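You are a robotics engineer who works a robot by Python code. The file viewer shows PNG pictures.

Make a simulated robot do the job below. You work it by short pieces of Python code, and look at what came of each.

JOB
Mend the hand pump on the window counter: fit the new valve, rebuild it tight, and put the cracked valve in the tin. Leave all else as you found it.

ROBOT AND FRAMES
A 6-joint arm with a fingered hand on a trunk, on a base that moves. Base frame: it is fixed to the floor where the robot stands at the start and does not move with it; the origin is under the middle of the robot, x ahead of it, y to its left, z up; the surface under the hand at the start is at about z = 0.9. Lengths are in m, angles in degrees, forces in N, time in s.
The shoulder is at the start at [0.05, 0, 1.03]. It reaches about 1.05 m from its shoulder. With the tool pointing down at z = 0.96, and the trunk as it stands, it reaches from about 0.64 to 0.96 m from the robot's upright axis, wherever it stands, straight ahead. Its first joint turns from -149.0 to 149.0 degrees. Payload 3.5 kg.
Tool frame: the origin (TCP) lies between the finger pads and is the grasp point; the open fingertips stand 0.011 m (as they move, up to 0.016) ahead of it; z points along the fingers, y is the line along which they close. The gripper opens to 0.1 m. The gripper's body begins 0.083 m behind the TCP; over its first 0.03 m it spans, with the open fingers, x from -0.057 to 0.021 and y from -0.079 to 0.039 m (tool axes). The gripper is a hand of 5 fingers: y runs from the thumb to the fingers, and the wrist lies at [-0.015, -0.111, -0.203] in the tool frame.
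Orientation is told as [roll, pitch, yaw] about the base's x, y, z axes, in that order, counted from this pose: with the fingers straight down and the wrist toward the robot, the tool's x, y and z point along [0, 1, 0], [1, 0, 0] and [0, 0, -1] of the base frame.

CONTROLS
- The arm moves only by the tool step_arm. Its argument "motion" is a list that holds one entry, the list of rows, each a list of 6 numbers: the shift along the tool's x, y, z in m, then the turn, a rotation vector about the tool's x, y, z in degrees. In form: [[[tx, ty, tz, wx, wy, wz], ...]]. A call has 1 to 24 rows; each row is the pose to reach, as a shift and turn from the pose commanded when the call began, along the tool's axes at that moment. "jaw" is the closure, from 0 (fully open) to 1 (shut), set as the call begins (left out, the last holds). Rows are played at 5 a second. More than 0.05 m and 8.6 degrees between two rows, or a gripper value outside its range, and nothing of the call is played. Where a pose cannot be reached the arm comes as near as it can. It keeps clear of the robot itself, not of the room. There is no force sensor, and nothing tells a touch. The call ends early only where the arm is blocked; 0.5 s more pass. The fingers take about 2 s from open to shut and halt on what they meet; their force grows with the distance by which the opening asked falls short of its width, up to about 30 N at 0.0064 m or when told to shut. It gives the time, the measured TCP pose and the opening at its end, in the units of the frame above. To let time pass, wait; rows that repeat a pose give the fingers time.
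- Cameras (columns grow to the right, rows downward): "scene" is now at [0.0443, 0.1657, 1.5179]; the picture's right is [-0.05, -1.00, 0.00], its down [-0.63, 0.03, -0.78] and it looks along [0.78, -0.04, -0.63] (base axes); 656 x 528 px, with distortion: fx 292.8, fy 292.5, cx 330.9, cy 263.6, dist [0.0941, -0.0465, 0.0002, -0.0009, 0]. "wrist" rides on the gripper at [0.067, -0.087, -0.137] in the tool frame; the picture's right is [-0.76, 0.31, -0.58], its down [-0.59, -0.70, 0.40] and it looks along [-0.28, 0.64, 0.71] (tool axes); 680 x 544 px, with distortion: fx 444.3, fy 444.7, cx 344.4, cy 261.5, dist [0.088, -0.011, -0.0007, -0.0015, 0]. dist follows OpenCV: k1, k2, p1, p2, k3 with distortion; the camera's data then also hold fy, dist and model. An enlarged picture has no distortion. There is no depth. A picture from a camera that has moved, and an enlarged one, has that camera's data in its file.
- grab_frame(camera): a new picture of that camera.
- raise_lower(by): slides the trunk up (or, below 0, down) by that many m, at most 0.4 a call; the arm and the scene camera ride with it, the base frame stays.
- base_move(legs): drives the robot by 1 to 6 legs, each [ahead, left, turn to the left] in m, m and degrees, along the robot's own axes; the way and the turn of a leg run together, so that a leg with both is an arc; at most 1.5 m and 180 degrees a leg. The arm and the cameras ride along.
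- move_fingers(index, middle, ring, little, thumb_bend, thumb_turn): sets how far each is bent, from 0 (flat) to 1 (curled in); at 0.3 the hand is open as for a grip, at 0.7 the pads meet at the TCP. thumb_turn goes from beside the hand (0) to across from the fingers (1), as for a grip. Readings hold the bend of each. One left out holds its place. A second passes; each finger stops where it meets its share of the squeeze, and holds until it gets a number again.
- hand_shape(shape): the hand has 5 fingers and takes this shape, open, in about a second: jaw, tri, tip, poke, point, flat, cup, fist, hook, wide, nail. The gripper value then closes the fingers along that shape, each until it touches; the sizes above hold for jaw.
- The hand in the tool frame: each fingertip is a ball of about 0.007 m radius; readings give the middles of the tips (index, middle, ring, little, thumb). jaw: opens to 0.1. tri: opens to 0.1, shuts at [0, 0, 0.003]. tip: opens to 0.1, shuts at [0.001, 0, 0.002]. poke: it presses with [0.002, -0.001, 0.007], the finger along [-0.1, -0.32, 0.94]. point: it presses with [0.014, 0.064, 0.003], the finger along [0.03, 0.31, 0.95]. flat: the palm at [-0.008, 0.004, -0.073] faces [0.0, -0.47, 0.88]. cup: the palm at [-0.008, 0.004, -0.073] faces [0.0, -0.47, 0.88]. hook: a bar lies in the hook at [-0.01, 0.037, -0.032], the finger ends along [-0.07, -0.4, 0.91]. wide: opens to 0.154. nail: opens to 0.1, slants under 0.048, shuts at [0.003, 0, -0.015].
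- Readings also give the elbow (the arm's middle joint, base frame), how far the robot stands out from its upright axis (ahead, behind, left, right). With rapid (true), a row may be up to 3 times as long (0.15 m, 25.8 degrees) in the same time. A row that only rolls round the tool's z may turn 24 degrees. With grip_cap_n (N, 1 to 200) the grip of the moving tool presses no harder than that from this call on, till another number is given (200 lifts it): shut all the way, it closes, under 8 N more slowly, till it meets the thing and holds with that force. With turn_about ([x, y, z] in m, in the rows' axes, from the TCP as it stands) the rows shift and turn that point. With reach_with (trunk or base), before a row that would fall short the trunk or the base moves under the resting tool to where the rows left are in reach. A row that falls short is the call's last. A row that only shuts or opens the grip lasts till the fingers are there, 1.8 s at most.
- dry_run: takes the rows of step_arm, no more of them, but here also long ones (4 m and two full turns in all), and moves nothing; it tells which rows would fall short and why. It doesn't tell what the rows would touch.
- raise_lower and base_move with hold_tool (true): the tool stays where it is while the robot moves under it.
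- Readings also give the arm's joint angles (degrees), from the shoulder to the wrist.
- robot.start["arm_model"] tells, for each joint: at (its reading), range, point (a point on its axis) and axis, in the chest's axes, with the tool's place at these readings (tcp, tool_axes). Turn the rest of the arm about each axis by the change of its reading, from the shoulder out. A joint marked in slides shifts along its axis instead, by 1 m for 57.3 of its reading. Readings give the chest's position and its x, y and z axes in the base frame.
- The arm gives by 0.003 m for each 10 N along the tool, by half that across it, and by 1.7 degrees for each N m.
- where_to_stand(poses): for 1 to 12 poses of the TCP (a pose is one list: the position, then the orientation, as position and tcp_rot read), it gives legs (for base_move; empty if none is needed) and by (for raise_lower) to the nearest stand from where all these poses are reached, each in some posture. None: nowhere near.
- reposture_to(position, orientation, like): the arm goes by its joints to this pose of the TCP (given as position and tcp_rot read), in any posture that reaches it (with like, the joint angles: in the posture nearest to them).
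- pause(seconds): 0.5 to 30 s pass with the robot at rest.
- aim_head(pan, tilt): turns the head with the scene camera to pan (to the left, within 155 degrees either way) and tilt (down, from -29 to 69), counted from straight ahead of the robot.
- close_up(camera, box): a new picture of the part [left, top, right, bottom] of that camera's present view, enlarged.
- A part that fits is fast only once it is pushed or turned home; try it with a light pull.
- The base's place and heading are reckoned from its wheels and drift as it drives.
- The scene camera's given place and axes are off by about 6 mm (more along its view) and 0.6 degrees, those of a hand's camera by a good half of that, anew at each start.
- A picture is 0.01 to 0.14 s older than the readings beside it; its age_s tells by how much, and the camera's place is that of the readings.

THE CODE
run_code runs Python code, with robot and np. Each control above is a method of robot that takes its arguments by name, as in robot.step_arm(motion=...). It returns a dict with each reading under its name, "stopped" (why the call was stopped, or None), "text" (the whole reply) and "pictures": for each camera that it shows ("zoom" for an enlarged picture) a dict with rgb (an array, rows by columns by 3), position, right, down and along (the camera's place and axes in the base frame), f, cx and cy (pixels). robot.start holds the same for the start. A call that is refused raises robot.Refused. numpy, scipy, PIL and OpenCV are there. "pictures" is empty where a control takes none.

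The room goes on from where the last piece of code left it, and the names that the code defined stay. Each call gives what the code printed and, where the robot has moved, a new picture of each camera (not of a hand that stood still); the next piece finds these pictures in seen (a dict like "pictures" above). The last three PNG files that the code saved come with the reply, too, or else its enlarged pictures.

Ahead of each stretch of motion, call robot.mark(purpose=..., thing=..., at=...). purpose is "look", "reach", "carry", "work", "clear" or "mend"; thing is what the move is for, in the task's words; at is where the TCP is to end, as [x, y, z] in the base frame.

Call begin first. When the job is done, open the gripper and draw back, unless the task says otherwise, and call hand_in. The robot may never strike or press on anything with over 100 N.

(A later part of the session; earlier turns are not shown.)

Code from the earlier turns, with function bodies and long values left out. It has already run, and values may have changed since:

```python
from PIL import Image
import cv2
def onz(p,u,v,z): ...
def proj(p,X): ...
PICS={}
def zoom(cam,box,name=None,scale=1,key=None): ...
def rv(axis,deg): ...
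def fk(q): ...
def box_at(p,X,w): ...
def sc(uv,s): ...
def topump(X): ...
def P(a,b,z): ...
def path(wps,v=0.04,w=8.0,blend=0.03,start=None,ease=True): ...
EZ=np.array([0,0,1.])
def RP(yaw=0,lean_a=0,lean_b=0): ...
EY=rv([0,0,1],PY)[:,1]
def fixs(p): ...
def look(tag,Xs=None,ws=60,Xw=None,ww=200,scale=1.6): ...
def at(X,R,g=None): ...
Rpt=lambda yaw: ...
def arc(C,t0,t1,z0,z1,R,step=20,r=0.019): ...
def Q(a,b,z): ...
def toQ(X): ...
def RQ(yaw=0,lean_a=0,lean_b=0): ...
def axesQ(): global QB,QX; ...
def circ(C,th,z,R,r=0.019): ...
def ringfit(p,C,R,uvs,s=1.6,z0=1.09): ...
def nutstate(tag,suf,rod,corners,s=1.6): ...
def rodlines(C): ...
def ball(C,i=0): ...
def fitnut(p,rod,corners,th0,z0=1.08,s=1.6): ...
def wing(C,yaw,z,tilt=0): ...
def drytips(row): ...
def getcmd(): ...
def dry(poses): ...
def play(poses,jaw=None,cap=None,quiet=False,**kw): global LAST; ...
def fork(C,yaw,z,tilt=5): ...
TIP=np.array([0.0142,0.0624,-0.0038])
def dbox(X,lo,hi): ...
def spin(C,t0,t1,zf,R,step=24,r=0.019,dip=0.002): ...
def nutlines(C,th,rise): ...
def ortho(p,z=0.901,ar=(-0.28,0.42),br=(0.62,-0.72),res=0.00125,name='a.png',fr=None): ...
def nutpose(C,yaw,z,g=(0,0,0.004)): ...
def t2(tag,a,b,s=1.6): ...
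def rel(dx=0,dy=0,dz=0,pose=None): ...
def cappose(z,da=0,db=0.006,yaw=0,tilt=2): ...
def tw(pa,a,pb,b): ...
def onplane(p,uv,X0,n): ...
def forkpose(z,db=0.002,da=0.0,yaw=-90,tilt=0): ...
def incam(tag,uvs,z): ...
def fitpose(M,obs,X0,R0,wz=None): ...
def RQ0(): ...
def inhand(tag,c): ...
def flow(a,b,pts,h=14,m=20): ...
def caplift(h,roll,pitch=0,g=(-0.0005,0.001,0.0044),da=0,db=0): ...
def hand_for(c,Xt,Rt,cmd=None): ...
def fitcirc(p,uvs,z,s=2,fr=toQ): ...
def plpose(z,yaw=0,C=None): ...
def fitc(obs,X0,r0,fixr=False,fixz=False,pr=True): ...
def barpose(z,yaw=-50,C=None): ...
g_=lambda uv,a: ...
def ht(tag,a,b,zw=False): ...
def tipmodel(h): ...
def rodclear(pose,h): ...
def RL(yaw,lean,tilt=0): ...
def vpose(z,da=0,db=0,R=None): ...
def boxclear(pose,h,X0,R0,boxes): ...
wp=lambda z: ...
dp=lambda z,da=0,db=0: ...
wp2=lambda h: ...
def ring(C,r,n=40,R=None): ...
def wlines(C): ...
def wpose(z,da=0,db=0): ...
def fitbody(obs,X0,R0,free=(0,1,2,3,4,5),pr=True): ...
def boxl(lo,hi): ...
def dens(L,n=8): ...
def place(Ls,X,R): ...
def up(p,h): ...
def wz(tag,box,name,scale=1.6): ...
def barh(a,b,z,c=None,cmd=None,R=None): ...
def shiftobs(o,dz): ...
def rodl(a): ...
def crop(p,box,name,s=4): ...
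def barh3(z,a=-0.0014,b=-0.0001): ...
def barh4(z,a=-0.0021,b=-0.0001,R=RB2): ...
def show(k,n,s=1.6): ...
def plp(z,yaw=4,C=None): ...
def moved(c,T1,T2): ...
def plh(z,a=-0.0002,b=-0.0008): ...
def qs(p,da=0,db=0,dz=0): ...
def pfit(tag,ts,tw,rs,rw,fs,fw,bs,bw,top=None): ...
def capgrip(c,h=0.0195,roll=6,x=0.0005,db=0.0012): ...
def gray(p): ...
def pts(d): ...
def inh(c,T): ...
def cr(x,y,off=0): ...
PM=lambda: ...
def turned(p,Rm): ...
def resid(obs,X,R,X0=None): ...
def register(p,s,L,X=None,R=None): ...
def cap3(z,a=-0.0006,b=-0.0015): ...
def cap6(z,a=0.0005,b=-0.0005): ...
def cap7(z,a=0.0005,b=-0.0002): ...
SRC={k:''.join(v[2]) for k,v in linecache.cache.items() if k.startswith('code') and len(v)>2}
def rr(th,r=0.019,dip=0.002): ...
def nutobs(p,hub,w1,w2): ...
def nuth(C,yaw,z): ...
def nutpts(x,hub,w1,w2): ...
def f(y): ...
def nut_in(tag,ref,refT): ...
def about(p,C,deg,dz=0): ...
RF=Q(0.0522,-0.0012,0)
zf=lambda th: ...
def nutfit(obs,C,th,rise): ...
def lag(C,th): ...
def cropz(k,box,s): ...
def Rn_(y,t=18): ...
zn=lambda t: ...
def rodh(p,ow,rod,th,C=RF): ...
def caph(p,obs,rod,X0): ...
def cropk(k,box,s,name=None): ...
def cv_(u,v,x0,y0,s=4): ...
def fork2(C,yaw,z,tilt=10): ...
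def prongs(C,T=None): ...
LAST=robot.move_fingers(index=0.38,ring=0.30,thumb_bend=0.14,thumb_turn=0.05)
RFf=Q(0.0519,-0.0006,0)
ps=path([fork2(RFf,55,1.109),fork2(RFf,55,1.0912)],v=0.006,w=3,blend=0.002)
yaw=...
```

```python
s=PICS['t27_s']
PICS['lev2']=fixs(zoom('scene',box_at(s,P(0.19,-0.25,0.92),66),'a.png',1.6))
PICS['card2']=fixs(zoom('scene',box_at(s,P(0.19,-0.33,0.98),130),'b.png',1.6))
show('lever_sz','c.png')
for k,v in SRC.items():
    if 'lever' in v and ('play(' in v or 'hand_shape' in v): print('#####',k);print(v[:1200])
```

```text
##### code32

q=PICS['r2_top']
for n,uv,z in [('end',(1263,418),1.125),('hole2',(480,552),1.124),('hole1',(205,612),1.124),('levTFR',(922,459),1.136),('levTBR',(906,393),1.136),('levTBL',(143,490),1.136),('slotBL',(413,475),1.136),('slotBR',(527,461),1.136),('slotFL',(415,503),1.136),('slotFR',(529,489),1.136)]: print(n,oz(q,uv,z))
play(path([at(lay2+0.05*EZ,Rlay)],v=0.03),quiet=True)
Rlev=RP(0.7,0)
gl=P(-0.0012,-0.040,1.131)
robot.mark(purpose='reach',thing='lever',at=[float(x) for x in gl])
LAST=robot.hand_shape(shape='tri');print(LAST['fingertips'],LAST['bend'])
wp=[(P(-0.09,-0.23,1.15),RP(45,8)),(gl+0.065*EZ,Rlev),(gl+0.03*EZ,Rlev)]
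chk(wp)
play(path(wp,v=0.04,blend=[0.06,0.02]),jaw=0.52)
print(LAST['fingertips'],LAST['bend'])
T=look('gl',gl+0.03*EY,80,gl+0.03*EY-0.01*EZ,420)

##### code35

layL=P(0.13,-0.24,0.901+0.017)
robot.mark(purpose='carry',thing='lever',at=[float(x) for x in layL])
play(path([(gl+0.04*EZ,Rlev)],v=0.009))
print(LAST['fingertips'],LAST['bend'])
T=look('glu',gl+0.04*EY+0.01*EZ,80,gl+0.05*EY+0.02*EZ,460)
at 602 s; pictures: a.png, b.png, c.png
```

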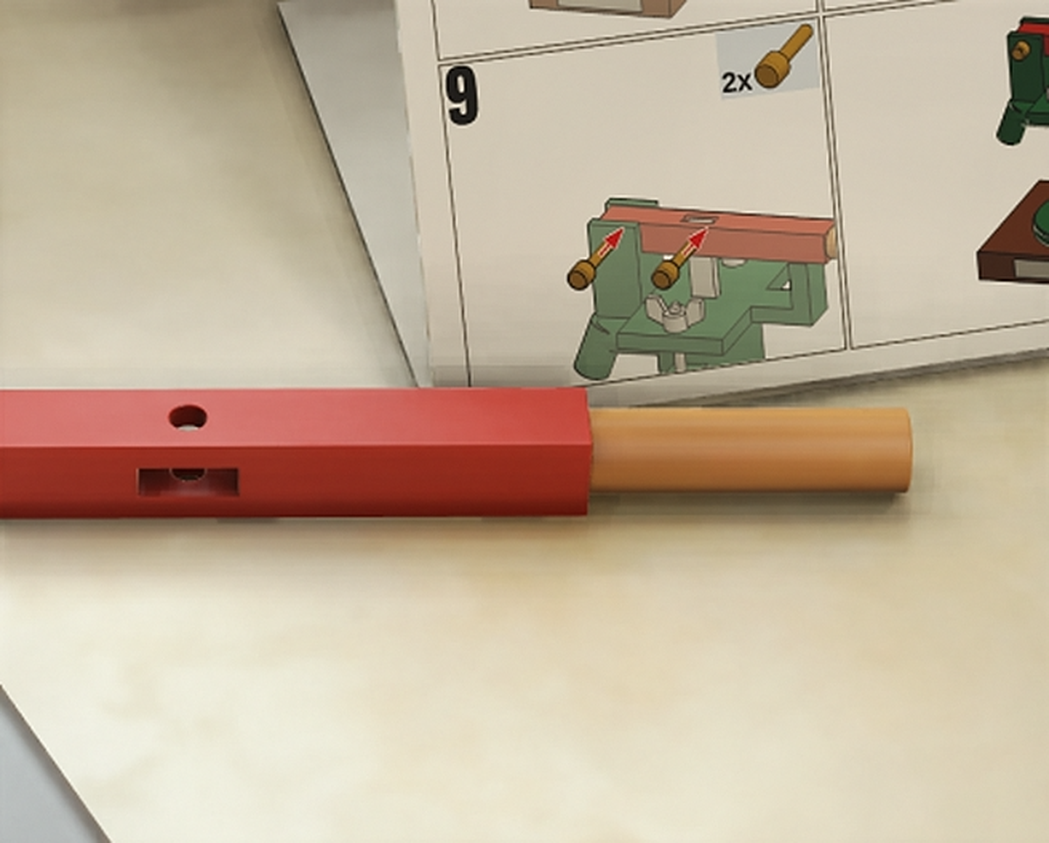

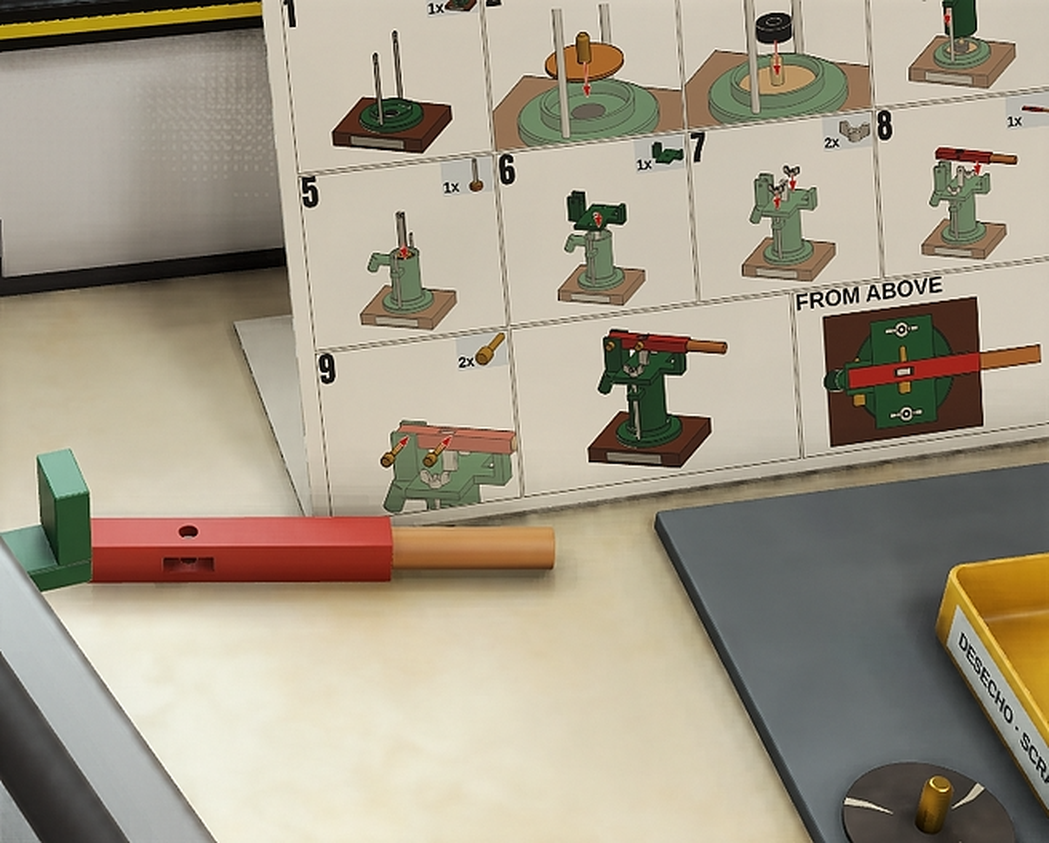

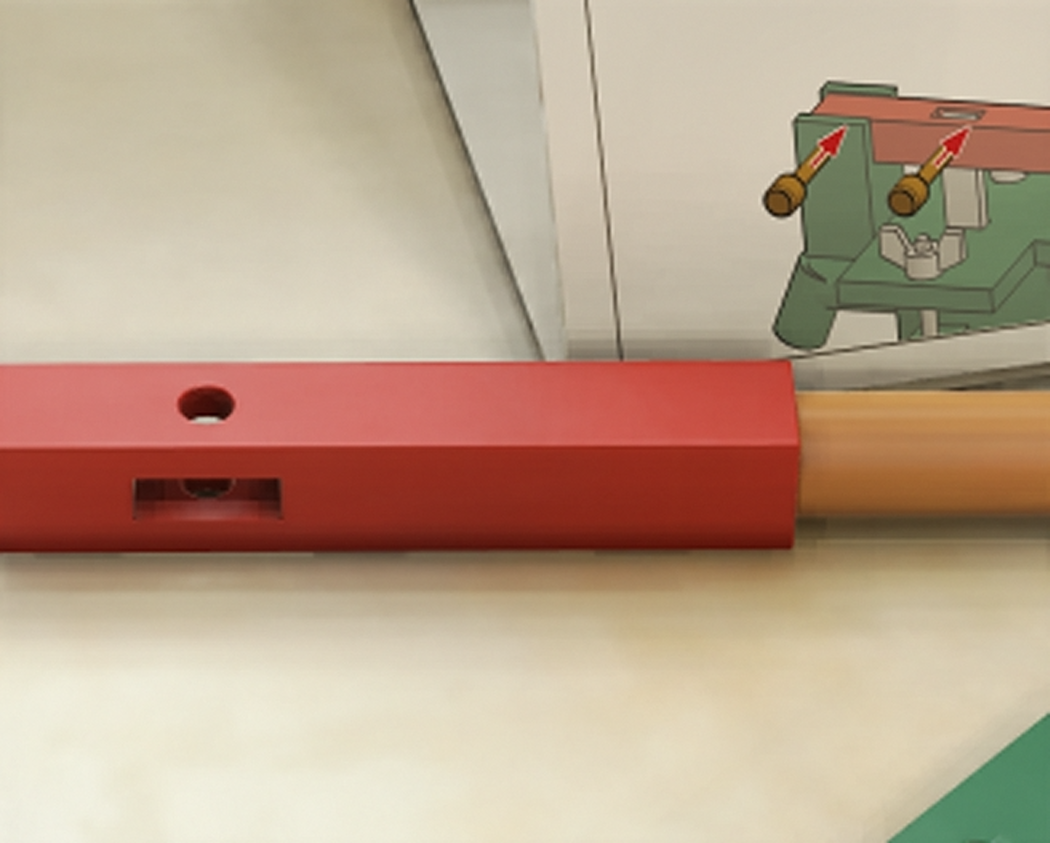

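```python
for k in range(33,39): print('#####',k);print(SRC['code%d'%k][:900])
for k in PICS:
    if k.startswith('gl') and k.endswith('_w'): print(k,np.array(PICS[k]['tips']).round(4).tolist())
q=PICS['lev2']
for n,uv,z in [('topFR',(586,389),0.925),('topNR',(591,443),0.925),('botNR',(588,514),0.901),('topF0',(0,389),0.925),('topN0',(0,447),0.925),('bot0',(0,516),0.901),('hole',(188,418),0.925),('end',(911,450),0.913),('cardback',(278,3),0.903)]: print(n,topump(onz(q,*sc(uv,1.6),z)).round(4))
q=PICS['card2']
for n,uv,z in [('cardbot',(450,516),0.901),('cardbotR',(1049,437),0.901),('mat',(657,512),0.912)]: print(n,topump(onz(q,*sc(uv,1.6),z)).round(4))
show('glc_wz','a.png');show('glu_wz','b.png');show('glu_sz','c.png')
```

```text
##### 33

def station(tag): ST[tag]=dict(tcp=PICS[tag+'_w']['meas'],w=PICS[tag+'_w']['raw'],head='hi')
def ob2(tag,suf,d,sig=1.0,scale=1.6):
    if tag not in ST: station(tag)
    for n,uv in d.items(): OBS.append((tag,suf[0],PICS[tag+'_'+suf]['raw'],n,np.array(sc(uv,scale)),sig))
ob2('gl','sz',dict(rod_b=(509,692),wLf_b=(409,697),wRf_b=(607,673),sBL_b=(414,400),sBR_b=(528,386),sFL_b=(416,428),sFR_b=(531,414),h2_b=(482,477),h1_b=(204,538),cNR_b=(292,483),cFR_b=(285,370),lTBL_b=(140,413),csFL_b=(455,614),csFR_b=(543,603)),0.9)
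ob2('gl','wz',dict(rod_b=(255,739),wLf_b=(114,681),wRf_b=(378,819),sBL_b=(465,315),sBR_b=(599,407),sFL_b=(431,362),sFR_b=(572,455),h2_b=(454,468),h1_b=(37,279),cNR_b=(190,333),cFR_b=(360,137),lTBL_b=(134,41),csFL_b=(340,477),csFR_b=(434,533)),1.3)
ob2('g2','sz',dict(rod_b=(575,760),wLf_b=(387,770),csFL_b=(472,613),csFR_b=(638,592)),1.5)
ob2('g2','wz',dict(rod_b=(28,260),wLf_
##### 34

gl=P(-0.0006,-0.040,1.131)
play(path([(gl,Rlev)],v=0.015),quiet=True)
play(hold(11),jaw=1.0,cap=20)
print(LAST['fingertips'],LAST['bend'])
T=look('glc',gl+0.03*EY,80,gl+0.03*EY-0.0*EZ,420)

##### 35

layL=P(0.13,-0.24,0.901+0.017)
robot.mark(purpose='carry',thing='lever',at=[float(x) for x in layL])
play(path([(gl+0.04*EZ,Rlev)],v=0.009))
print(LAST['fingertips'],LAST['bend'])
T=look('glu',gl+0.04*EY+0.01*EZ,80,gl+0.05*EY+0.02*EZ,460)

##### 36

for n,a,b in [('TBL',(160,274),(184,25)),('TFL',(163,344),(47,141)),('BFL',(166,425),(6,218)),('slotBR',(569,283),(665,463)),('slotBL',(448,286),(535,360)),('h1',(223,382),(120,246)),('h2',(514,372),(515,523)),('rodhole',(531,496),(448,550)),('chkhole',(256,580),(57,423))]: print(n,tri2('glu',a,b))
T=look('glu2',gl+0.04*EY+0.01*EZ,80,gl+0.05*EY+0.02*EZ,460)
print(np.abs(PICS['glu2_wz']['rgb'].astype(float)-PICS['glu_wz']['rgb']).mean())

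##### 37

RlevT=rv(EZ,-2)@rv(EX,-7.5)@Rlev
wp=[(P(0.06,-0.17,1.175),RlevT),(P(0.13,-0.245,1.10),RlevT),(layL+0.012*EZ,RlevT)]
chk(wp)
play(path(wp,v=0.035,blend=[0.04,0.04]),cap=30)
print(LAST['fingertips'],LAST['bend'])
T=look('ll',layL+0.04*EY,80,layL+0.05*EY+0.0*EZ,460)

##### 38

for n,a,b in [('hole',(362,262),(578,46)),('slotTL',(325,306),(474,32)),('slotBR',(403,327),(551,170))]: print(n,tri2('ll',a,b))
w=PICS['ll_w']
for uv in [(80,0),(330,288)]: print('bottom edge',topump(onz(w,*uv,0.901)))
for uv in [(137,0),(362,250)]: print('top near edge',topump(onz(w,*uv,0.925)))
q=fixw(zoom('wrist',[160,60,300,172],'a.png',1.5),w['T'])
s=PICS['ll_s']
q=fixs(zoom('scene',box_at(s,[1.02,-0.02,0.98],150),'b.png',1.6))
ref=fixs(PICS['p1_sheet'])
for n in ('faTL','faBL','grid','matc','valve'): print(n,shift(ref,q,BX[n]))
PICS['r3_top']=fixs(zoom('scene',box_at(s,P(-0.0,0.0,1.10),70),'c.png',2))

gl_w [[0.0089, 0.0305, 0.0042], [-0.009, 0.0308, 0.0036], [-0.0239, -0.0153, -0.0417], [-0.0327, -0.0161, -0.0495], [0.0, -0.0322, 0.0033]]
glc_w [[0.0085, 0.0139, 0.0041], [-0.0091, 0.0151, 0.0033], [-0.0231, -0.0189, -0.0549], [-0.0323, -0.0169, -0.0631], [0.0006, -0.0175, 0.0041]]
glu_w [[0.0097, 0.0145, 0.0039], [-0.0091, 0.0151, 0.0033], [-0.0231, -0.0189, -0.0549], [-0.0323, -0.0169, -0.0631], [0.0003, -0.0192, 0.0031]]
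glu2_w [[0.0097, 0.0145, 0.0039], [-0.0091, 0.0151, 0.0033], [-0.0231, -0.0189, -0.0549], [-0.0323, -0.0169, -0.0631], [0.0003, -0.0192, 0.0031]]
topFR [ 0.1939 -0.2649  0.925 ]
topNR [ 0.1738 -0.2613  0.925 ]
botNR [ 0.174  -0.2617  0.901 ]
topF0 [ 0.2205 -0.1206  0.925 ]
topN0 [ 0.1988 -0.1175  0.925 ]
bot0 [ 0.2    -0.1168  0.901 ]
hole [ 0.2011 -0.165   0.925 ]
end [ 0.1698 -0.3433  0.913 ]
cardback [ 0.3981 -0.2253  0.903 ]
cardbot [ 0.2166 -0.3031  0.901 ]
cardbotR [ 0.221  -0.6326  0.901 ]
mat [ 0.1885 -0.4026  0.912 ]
at 602 s; pictures: a.png, b.png, c.png
```

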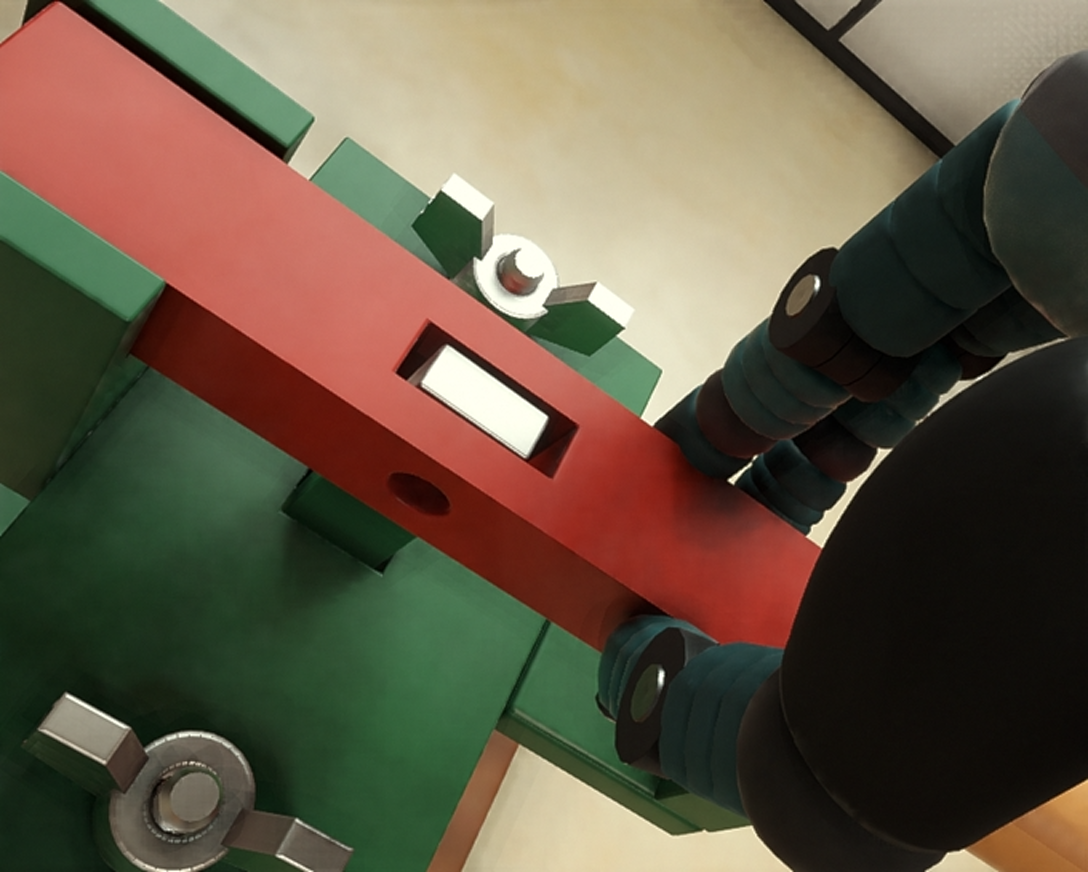

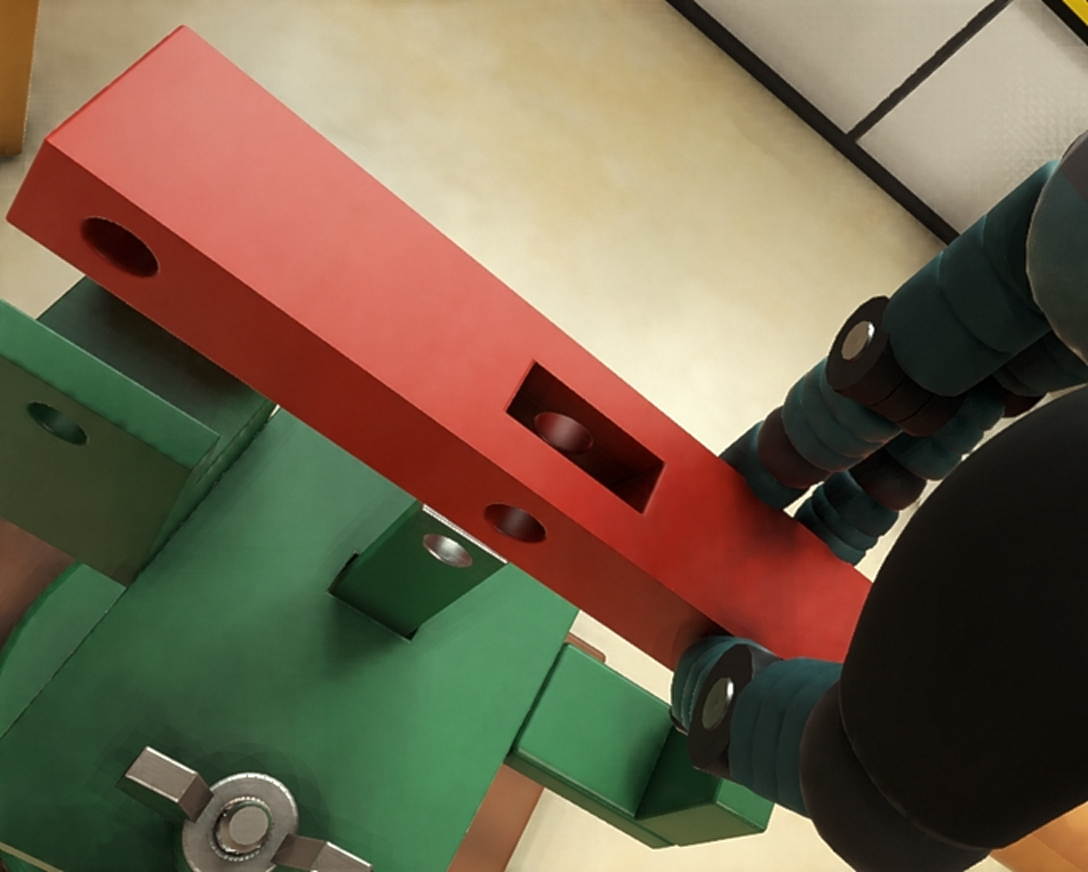

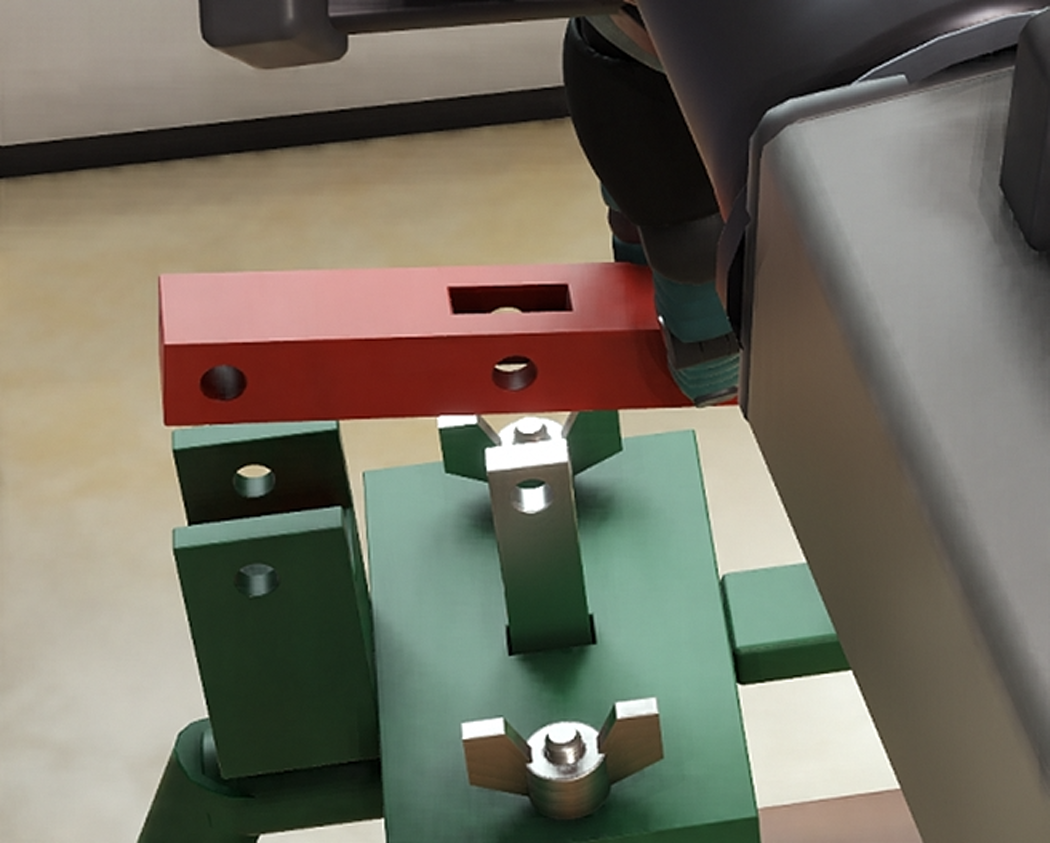

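```python
print(list(PICS.keys())[:75])
PICS['hand_now']=fixs(zoom('scene',box_at(s,P(0.177,-0.303,0.913),22),'a.png',1.6))
def unwrap(p,A,B,r,up_,front,ang=(-60,150),n=(420,420)):
    t=np.linspace(0,1,n[1]);th=np.radians(np.linspace(ang[1],ang[0],n[0]))
    X=A[None,None]+t[None,:,None]*(B-A)[None,None]+r*(np.cos(th)[:,None,None]*front+np.sin(th)[:,None,None]*up_)
    uv=proj(p,X.reshape(-1,3)).reshape(n[0],n[1],2).astype(np.float32)
    im=cv2.remap(np.ascontiguousarray(p['rgb']).astype(np.float32),uv[...,0],uv[...,1],cv2.INTER_CUBIC)
    return im
def enh(im):
    g=im[...,1]+im[...,2];g=g-cv2.GaussianBlur(g,(0,0),14);return np.clip(128+g*9,0,255).astype(np.uint8)
q=PICS['r2_top']
A=onz(q,*sc((738,367),1.6),1.125);B=onz(q,*sc((1008,334),1.6),1.125);d=(B-A)/np.linalg.norm(B-A);fr=np.cross(d,EZ);print(topump(A),topump(B),fr)
i1=unwrap(q,A,B,0.0098,EZ,fr)
q=PICS['hand_now']
A=P(0.1838,-0.2632,0.913);B=P(0.1698,-0.3433,0.913);d=(B-A)/np.linalg.norm(B-A);fr=np.cross(d,EZ)
i2=unwrap(q,A,B,0.0098,EZ,fr)
o=np.zeros((840,840,3),np.uint8);o[:420,:420]=np.clip(i1,0,255);o[:420,420:]=np.clip(i2,0,255);o[420:,:420]=enh(i1)[...,None];o[420:,420:]=enh(i2)[...,None]
Image.fromarray(o).save('b.png')
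```

```text
['s0_pump', 's0_floor', 's1', 's1_top', 's1_bot', 's1_mat', 's1_w', 's2', 's2_top', 's2_bot', 's2_mat', 's2_w', 'p1_s', 'p1_w', 'p1_sz', 'p1_wz', 'p1_tips', 'p1_sheet', 'g1_s', 'g1_w', 'g1_sz', 'g1_wz', 'g1c_s', 'g1c_w', 'g1c_sz', 'g1c_wz', 'g1d_s', 'g1d_w', 'g1d_sz', 'g1d_wz', 'g1e_s', 'g1e_w', 'g1e_sz', 'g1e_wz', 'g1f_s', 'g1f_w', 'g1f_sz', 'g1f_wz', 'g1g_s', 'g1g_w', 'g1g_sz', 'g1g_wz', 'g1h_s', 'g1h_w', 'g1h_sz', 'g1h_wz', 'g1i_s', 'g1i_w', 'g1i_sz', 'g1i_wz', 'g1j_s', 'g1j_w', 'g1j_sz', 'g1j_wz', 'l1_s', 'l1_w', 'l1_sz', 'l1_wz', 'r1_top', 'r1_bot', 'l1b_s', 'l1b_w', 'l1b_sz', 'l1b_wz', 'g2_s', 'g2_w', 'g2_sz', 'g2_wz', 'g2b_s', 'g2b_w', 'g2b_sz', 'g2b_wz', 'l2b_s', 'l2b_w', 'l2b_sz']
[ 0.001  -0.1012  1.125 ] [ 0.0012 -0.1801  1.125 ] [-0.9924 -0.1234  0.    ]
at 602 s; pictures: a.png, b.png
```

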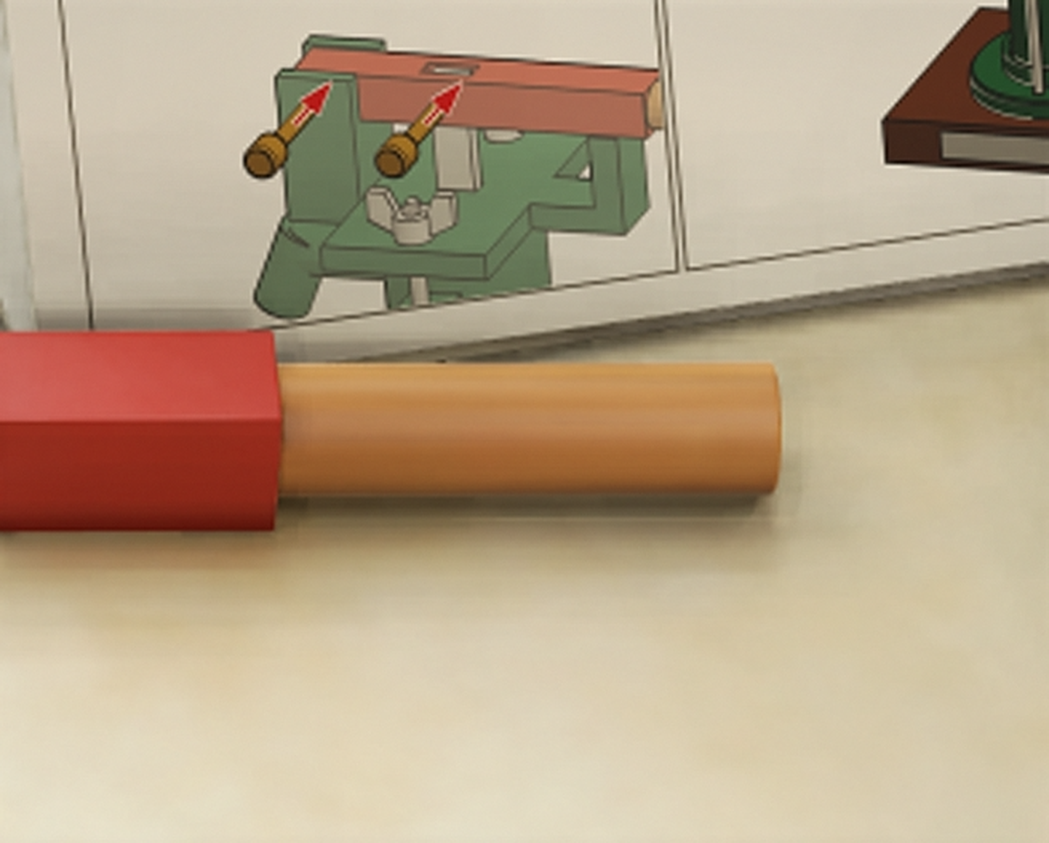

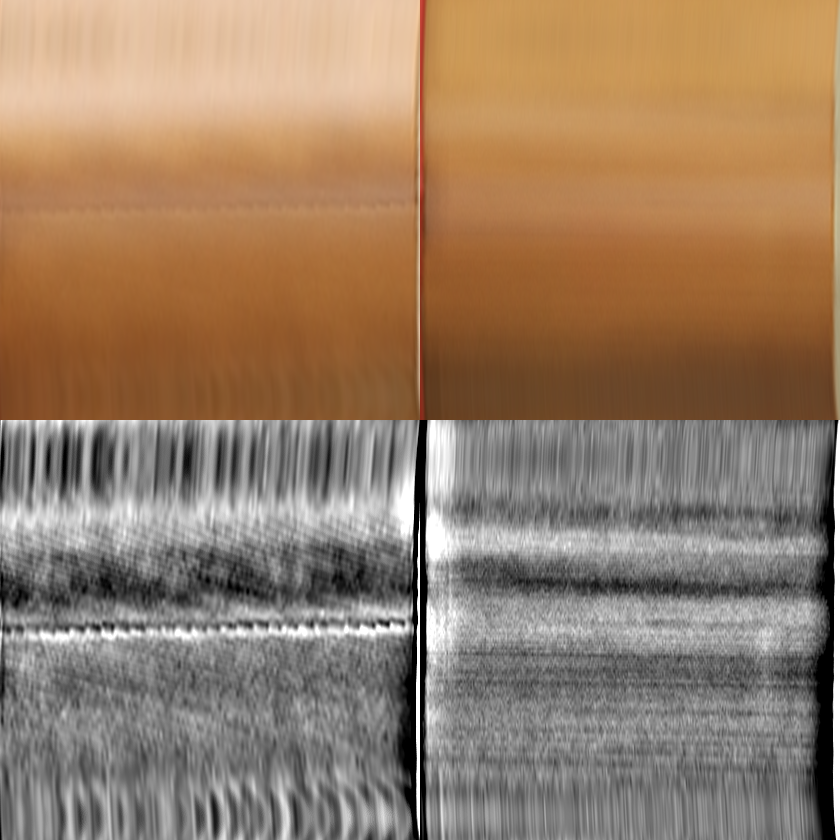

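```python
A=P(0.001,-0.1012,1.125);B=P(0.0012,-0.1801,1.125);d=(B-A)/np.linalg.norm(B-A);fr=np.cross(d,EZ)
ims=[];names=[]
for k in list(PICS.keys()):
    if k.startswith('glu'): break
    p=PICS[k]
    if not isinstance(p,dict) or 'rgb' not in p or 'along' not in p: continue
    try: uv=proj(p,np.array([A,(A+B)/2]))
    except Exception as e: continue
    h,w_=p['rgb'].shape[:2]
    dist=(A-p['position'])@p['along']
    if dist>0 and (uv>=0).all() and (uv[:,0]<w_).all() and (uv[:,1]<h).all() and p['f']/dist>1400:
        names.append((k,int(p['f']/dist)));ims.append(unwrap(p,A,B,0.0098,EZ,fr,n=(210,200)))
print(names)
o=np.zeros((420*2,200*5,3),np.uint8)
for i,m in enumerate(ims[:10]):
    y=(i//5)*420;x=(i%5)*200;o[y:y+210,x:x+200]=np.clip(m,0,255);o[y+210:y+420,x:x+200]=enh(m)[...,None]
Image.fromarray(o).save('b.png')
```

```text
[('s0_pump', 1795), ('s1_top', 2270), ('s2_top', 1991), ('p1_sz', 1705), ('p1_sheet', 1479), ('r2_top', 2188), ('gl_w', 2065), ('glc_w', 2291)]
at 602 s; pictures: b.png
```

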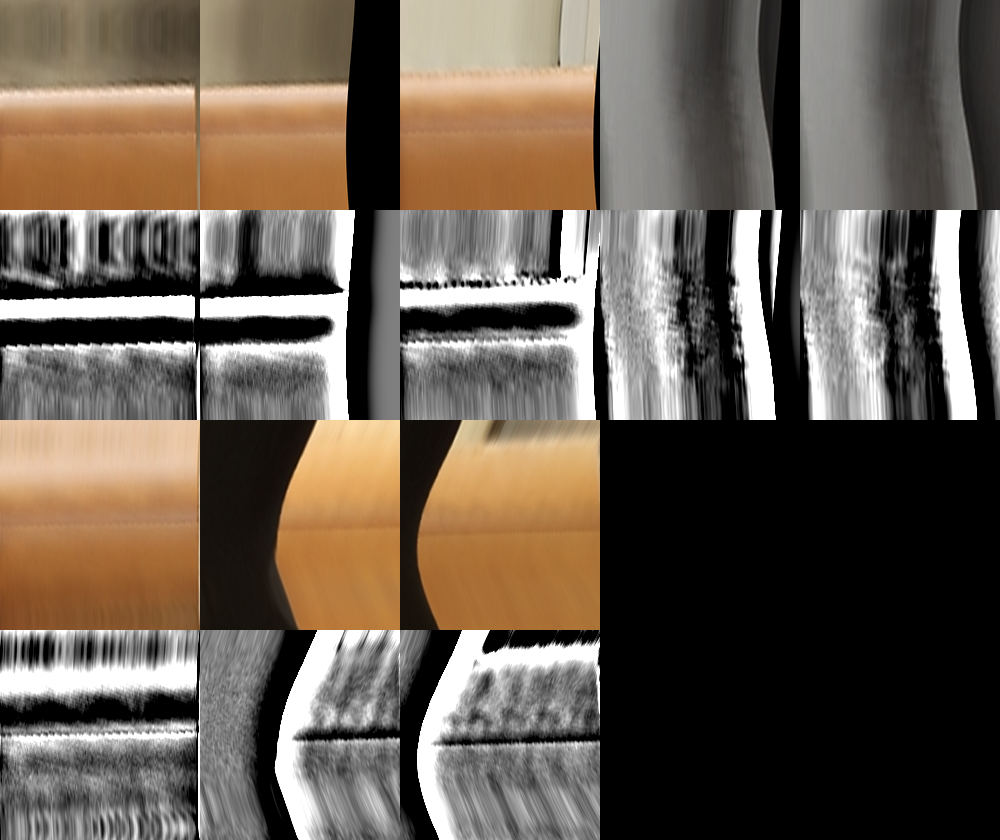

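```python
show('t27_w','a.png',1.6);show('t21_w','c.png',1.6)
LD=rv(EZ,-10.4)@EY;LN=np.cross(LD,EZ)   # LD toward the pivot end, LN away from the robot
H2=P(0.2011,-0.165,0.901)
def LV(s,x,z): return H2+s*LD+(x-0.011)*LN+z*EZ   # x from the near bottom edge
print(topump(LV(-0.0995,0,0.024)),topump(LV(-0.0995,0.022,0.024)))
def camat(pose):
    p=PICS['t13_w'];T=p['T'];d=dict(p)
    for k in('right','down','along'): d[k]=pose[1]@(T[1].T@p[k])
    d['position']=pose[0]+pose[1]@(T[1].T@(p['position']-T[0]));return d
HA=[P(0.1838,-0.2632,0.913),P(0.1698,-0.3433,0.913)]
for yaw in (-10,-25,-40):
  for z in (0.06,0.12,0.18):
    po=at(LV(-0.03,0.034,z),RP(yaw)@rv([1,0,0],12),TIP);c=camat(po);cp=topump(c['position'])
    print(yaw,z,proj(c,np.array(HA)).round().tolist(),'elev',round(np.degrees(np.arctan2(cp[2]-0.913,-(c['position']-HA[0])@LN))),dry([po])[:22])
```

```text
[ 0.1723 -0.2609  0.925 ] [ 0.194  -0.2649  0.925 ]
-10 0.06 [[388.0, 352.0], [486.0, 423.0]] elev 66 every row is in reach
-10 0.12 [[337.0, 359.0], [422.0, 419.0]] elev 71 every row is in reach
-10 0.18 [[300.0, 364.0], [376.0, 415.0]] elev 74 every row is in reach
-25 0.06 [[404.0, 328.0], [502.0, 366.0]] elev 70 every row is in reach
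-25 0.12 [[352.0, 338.0], [440.0, 370.0]] elev 74 every row is in reach
-25 0.18 [[314.0, 346.0], [394.0, 373.0]] elev 77 every row is in reach
-40 0.06 [[413.0, 300.0], [506.0, 310.0]] elev 76 every row is in reach
-40 0.12 [[361.0, 315.0], [446.0, 321.0]] elev 79 every row is in reach
-40 0.18 [[323.0, 325.0], [401.0, 330.0]] elev 81 every row is in reach
at 602 s; pictures: scene, wrist, a.png, c.png
```

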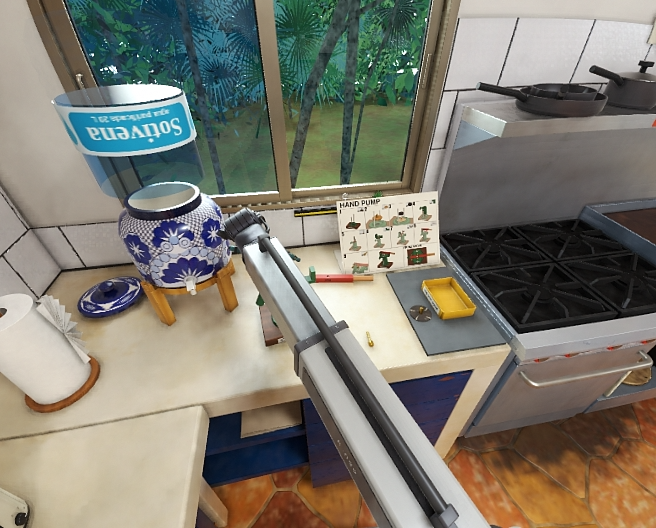

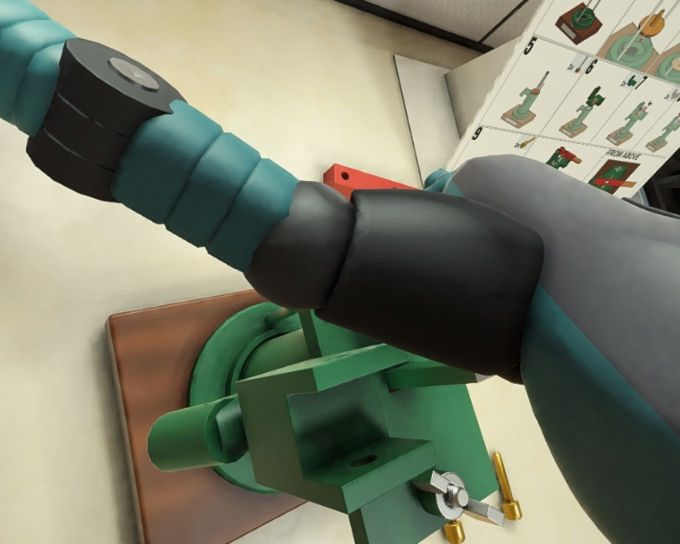

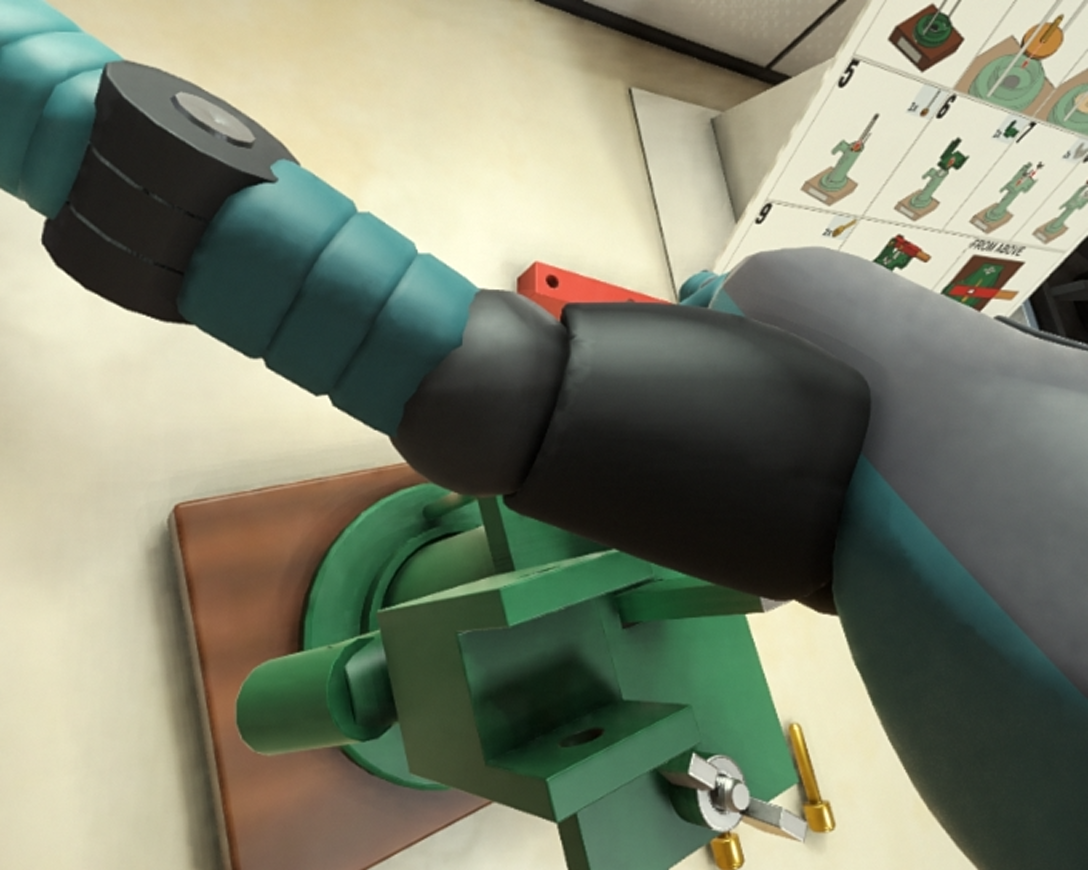

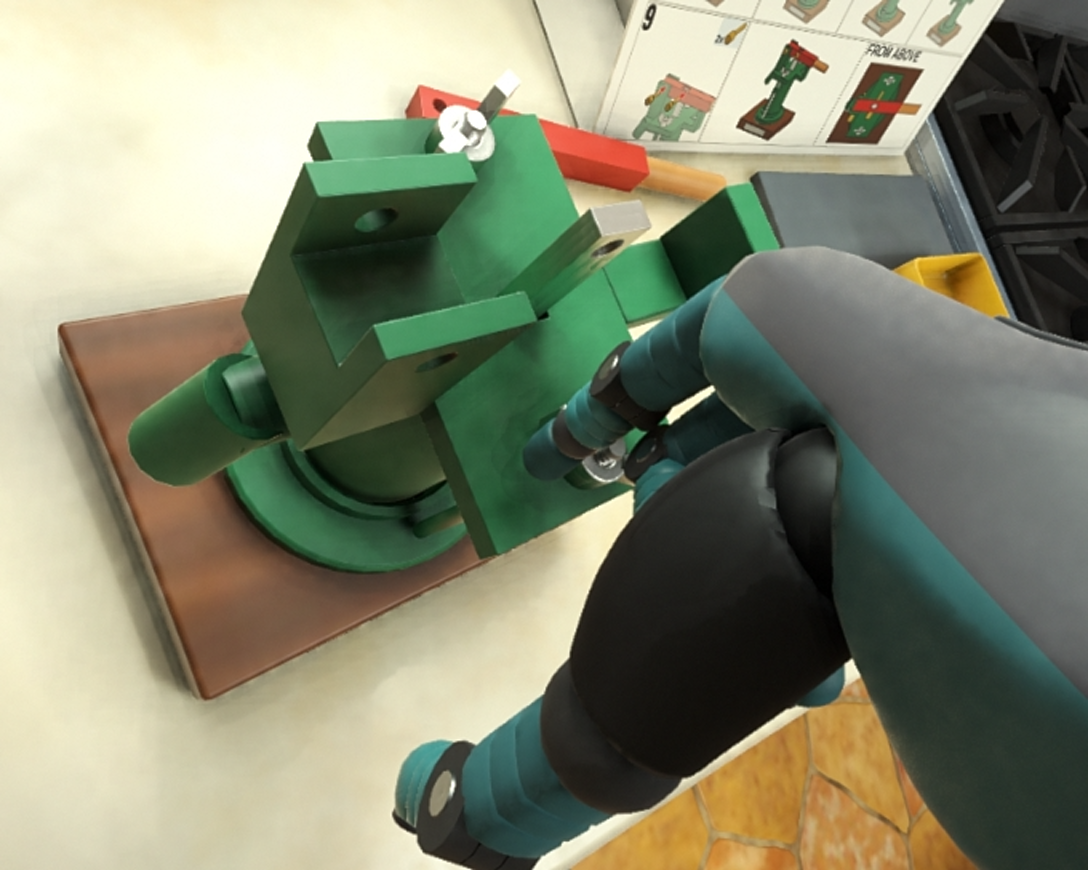

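```python
w=PICS['t21_w'];c0=onz(w,*sc((593,133),1.6),0.901);print('card corner',topump(c0))
def onb(p,uv,b):
    A=p['position'];B=onz(p,*sc(uv,1.6),0.9);ta,tb=topump(A),topump(B);t=(b-ta[1])/(tb[1]-ta[1]);return topump(A+t*(B-A))
print(onb(w,(636,0),topump(c0)[1]),onb(PICS['t27_w'],(874,0),topump(c0)[1]),onb(PICS['t27_w'],(715,265),topump(c0)[1]))
RT=RP(-10.4)@rv([1,0,0],12)
hov=at(LV(-0.03,0.034,0.18),RT,TIP)
robot.mark(purpose='clear',thing='far wing nut',at=[float(x) for x in fork2(RFf,8,1.165)[0]])
play(path([fork2(RFf,0,1.0925),fork2(RFf,6,1.112),fork2(RFf,6,1.165)],v=0.022,w=8,blend=[0.002,0.01]),quiet=True);prongs(RFf)
robot.mark(purpose='reach',thing='lever',at=[float(x) for x in at(LV(-0.03,0.034,0.02),RT,TIP)[0]])
LAST=robot.hand_shape(shape='point');print(LAST['clock'],LAST['bend'])
mid=at(P(0.16,-0.13,1.165),RP(-3)@rv([1,0,0],11),TIP)
ps=path([mid,hov],v=0.04,blend=0.05);print(len(ps),dry(ps))
r=play(ps,jaw=0.0,cap=10);print(r['bend'],r['fingertips'])
T=look('v1',Xs=Q(0,0,1.08),ws=75)
c=PICS['v1_w'];uv=proj(c,HA[0]+0.3*(HA[1]-HA[0]))[0];print(uv)
wz('v1',[int(uv[0]-60),int(uv[1]-48),int(uv[0]+60),int(uv[1]+48)],'b.png');
```

```text
card corner [ 0.2166 -0.2444  0.901 ]
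[ 0.2615 -0.2444  0.9736] [ 0.3189 -0.2444  1.0787] [ 0.2338 -0.2444  0.9314]
 | r 0.0196 th 113 z 1.1645 tip [0.0063 0.0474 0.0028] | r 0.0211 th -23 z 1.1707 tip [-0.0227  0.0701 -0.0075] yaw err -0.07 arm [ 1.9 -0.7  0.3]
605.3 [0.26, 0.98, 0.99, 0.99, 1.0, 0.81]
9 every row is in reach
t 607.6 pump [ 0.1547 -0.2018  1.0922] rpy [0.1, 12.0, -3.6] err mm(pump axes) [-0.2 -0.3  1.9] rot err [ 0.1 -0.  -0.1] gap 0.0 stopped None
[0.26, 1.0, 1.0, 1.0, 1.0, 0.87] [[0.0141, 0.0622, -0.004], [-0.0093, -0.0196, -0.0449], [-0.0235, -0.0223, -0.0498], [-0.0341, -0.0193, -0.0554], [0.0178, 0.0301, -0.0242]]
est-cmd mm [-0.5 -0.5  1.2] deg [ 0.08 -0.03 -0.03] scene cam [0.0738 0.2771 1.6872]
[323.5189 378.9783]
at 608 s; pictures: scene, wrist, a.png, b.png
```

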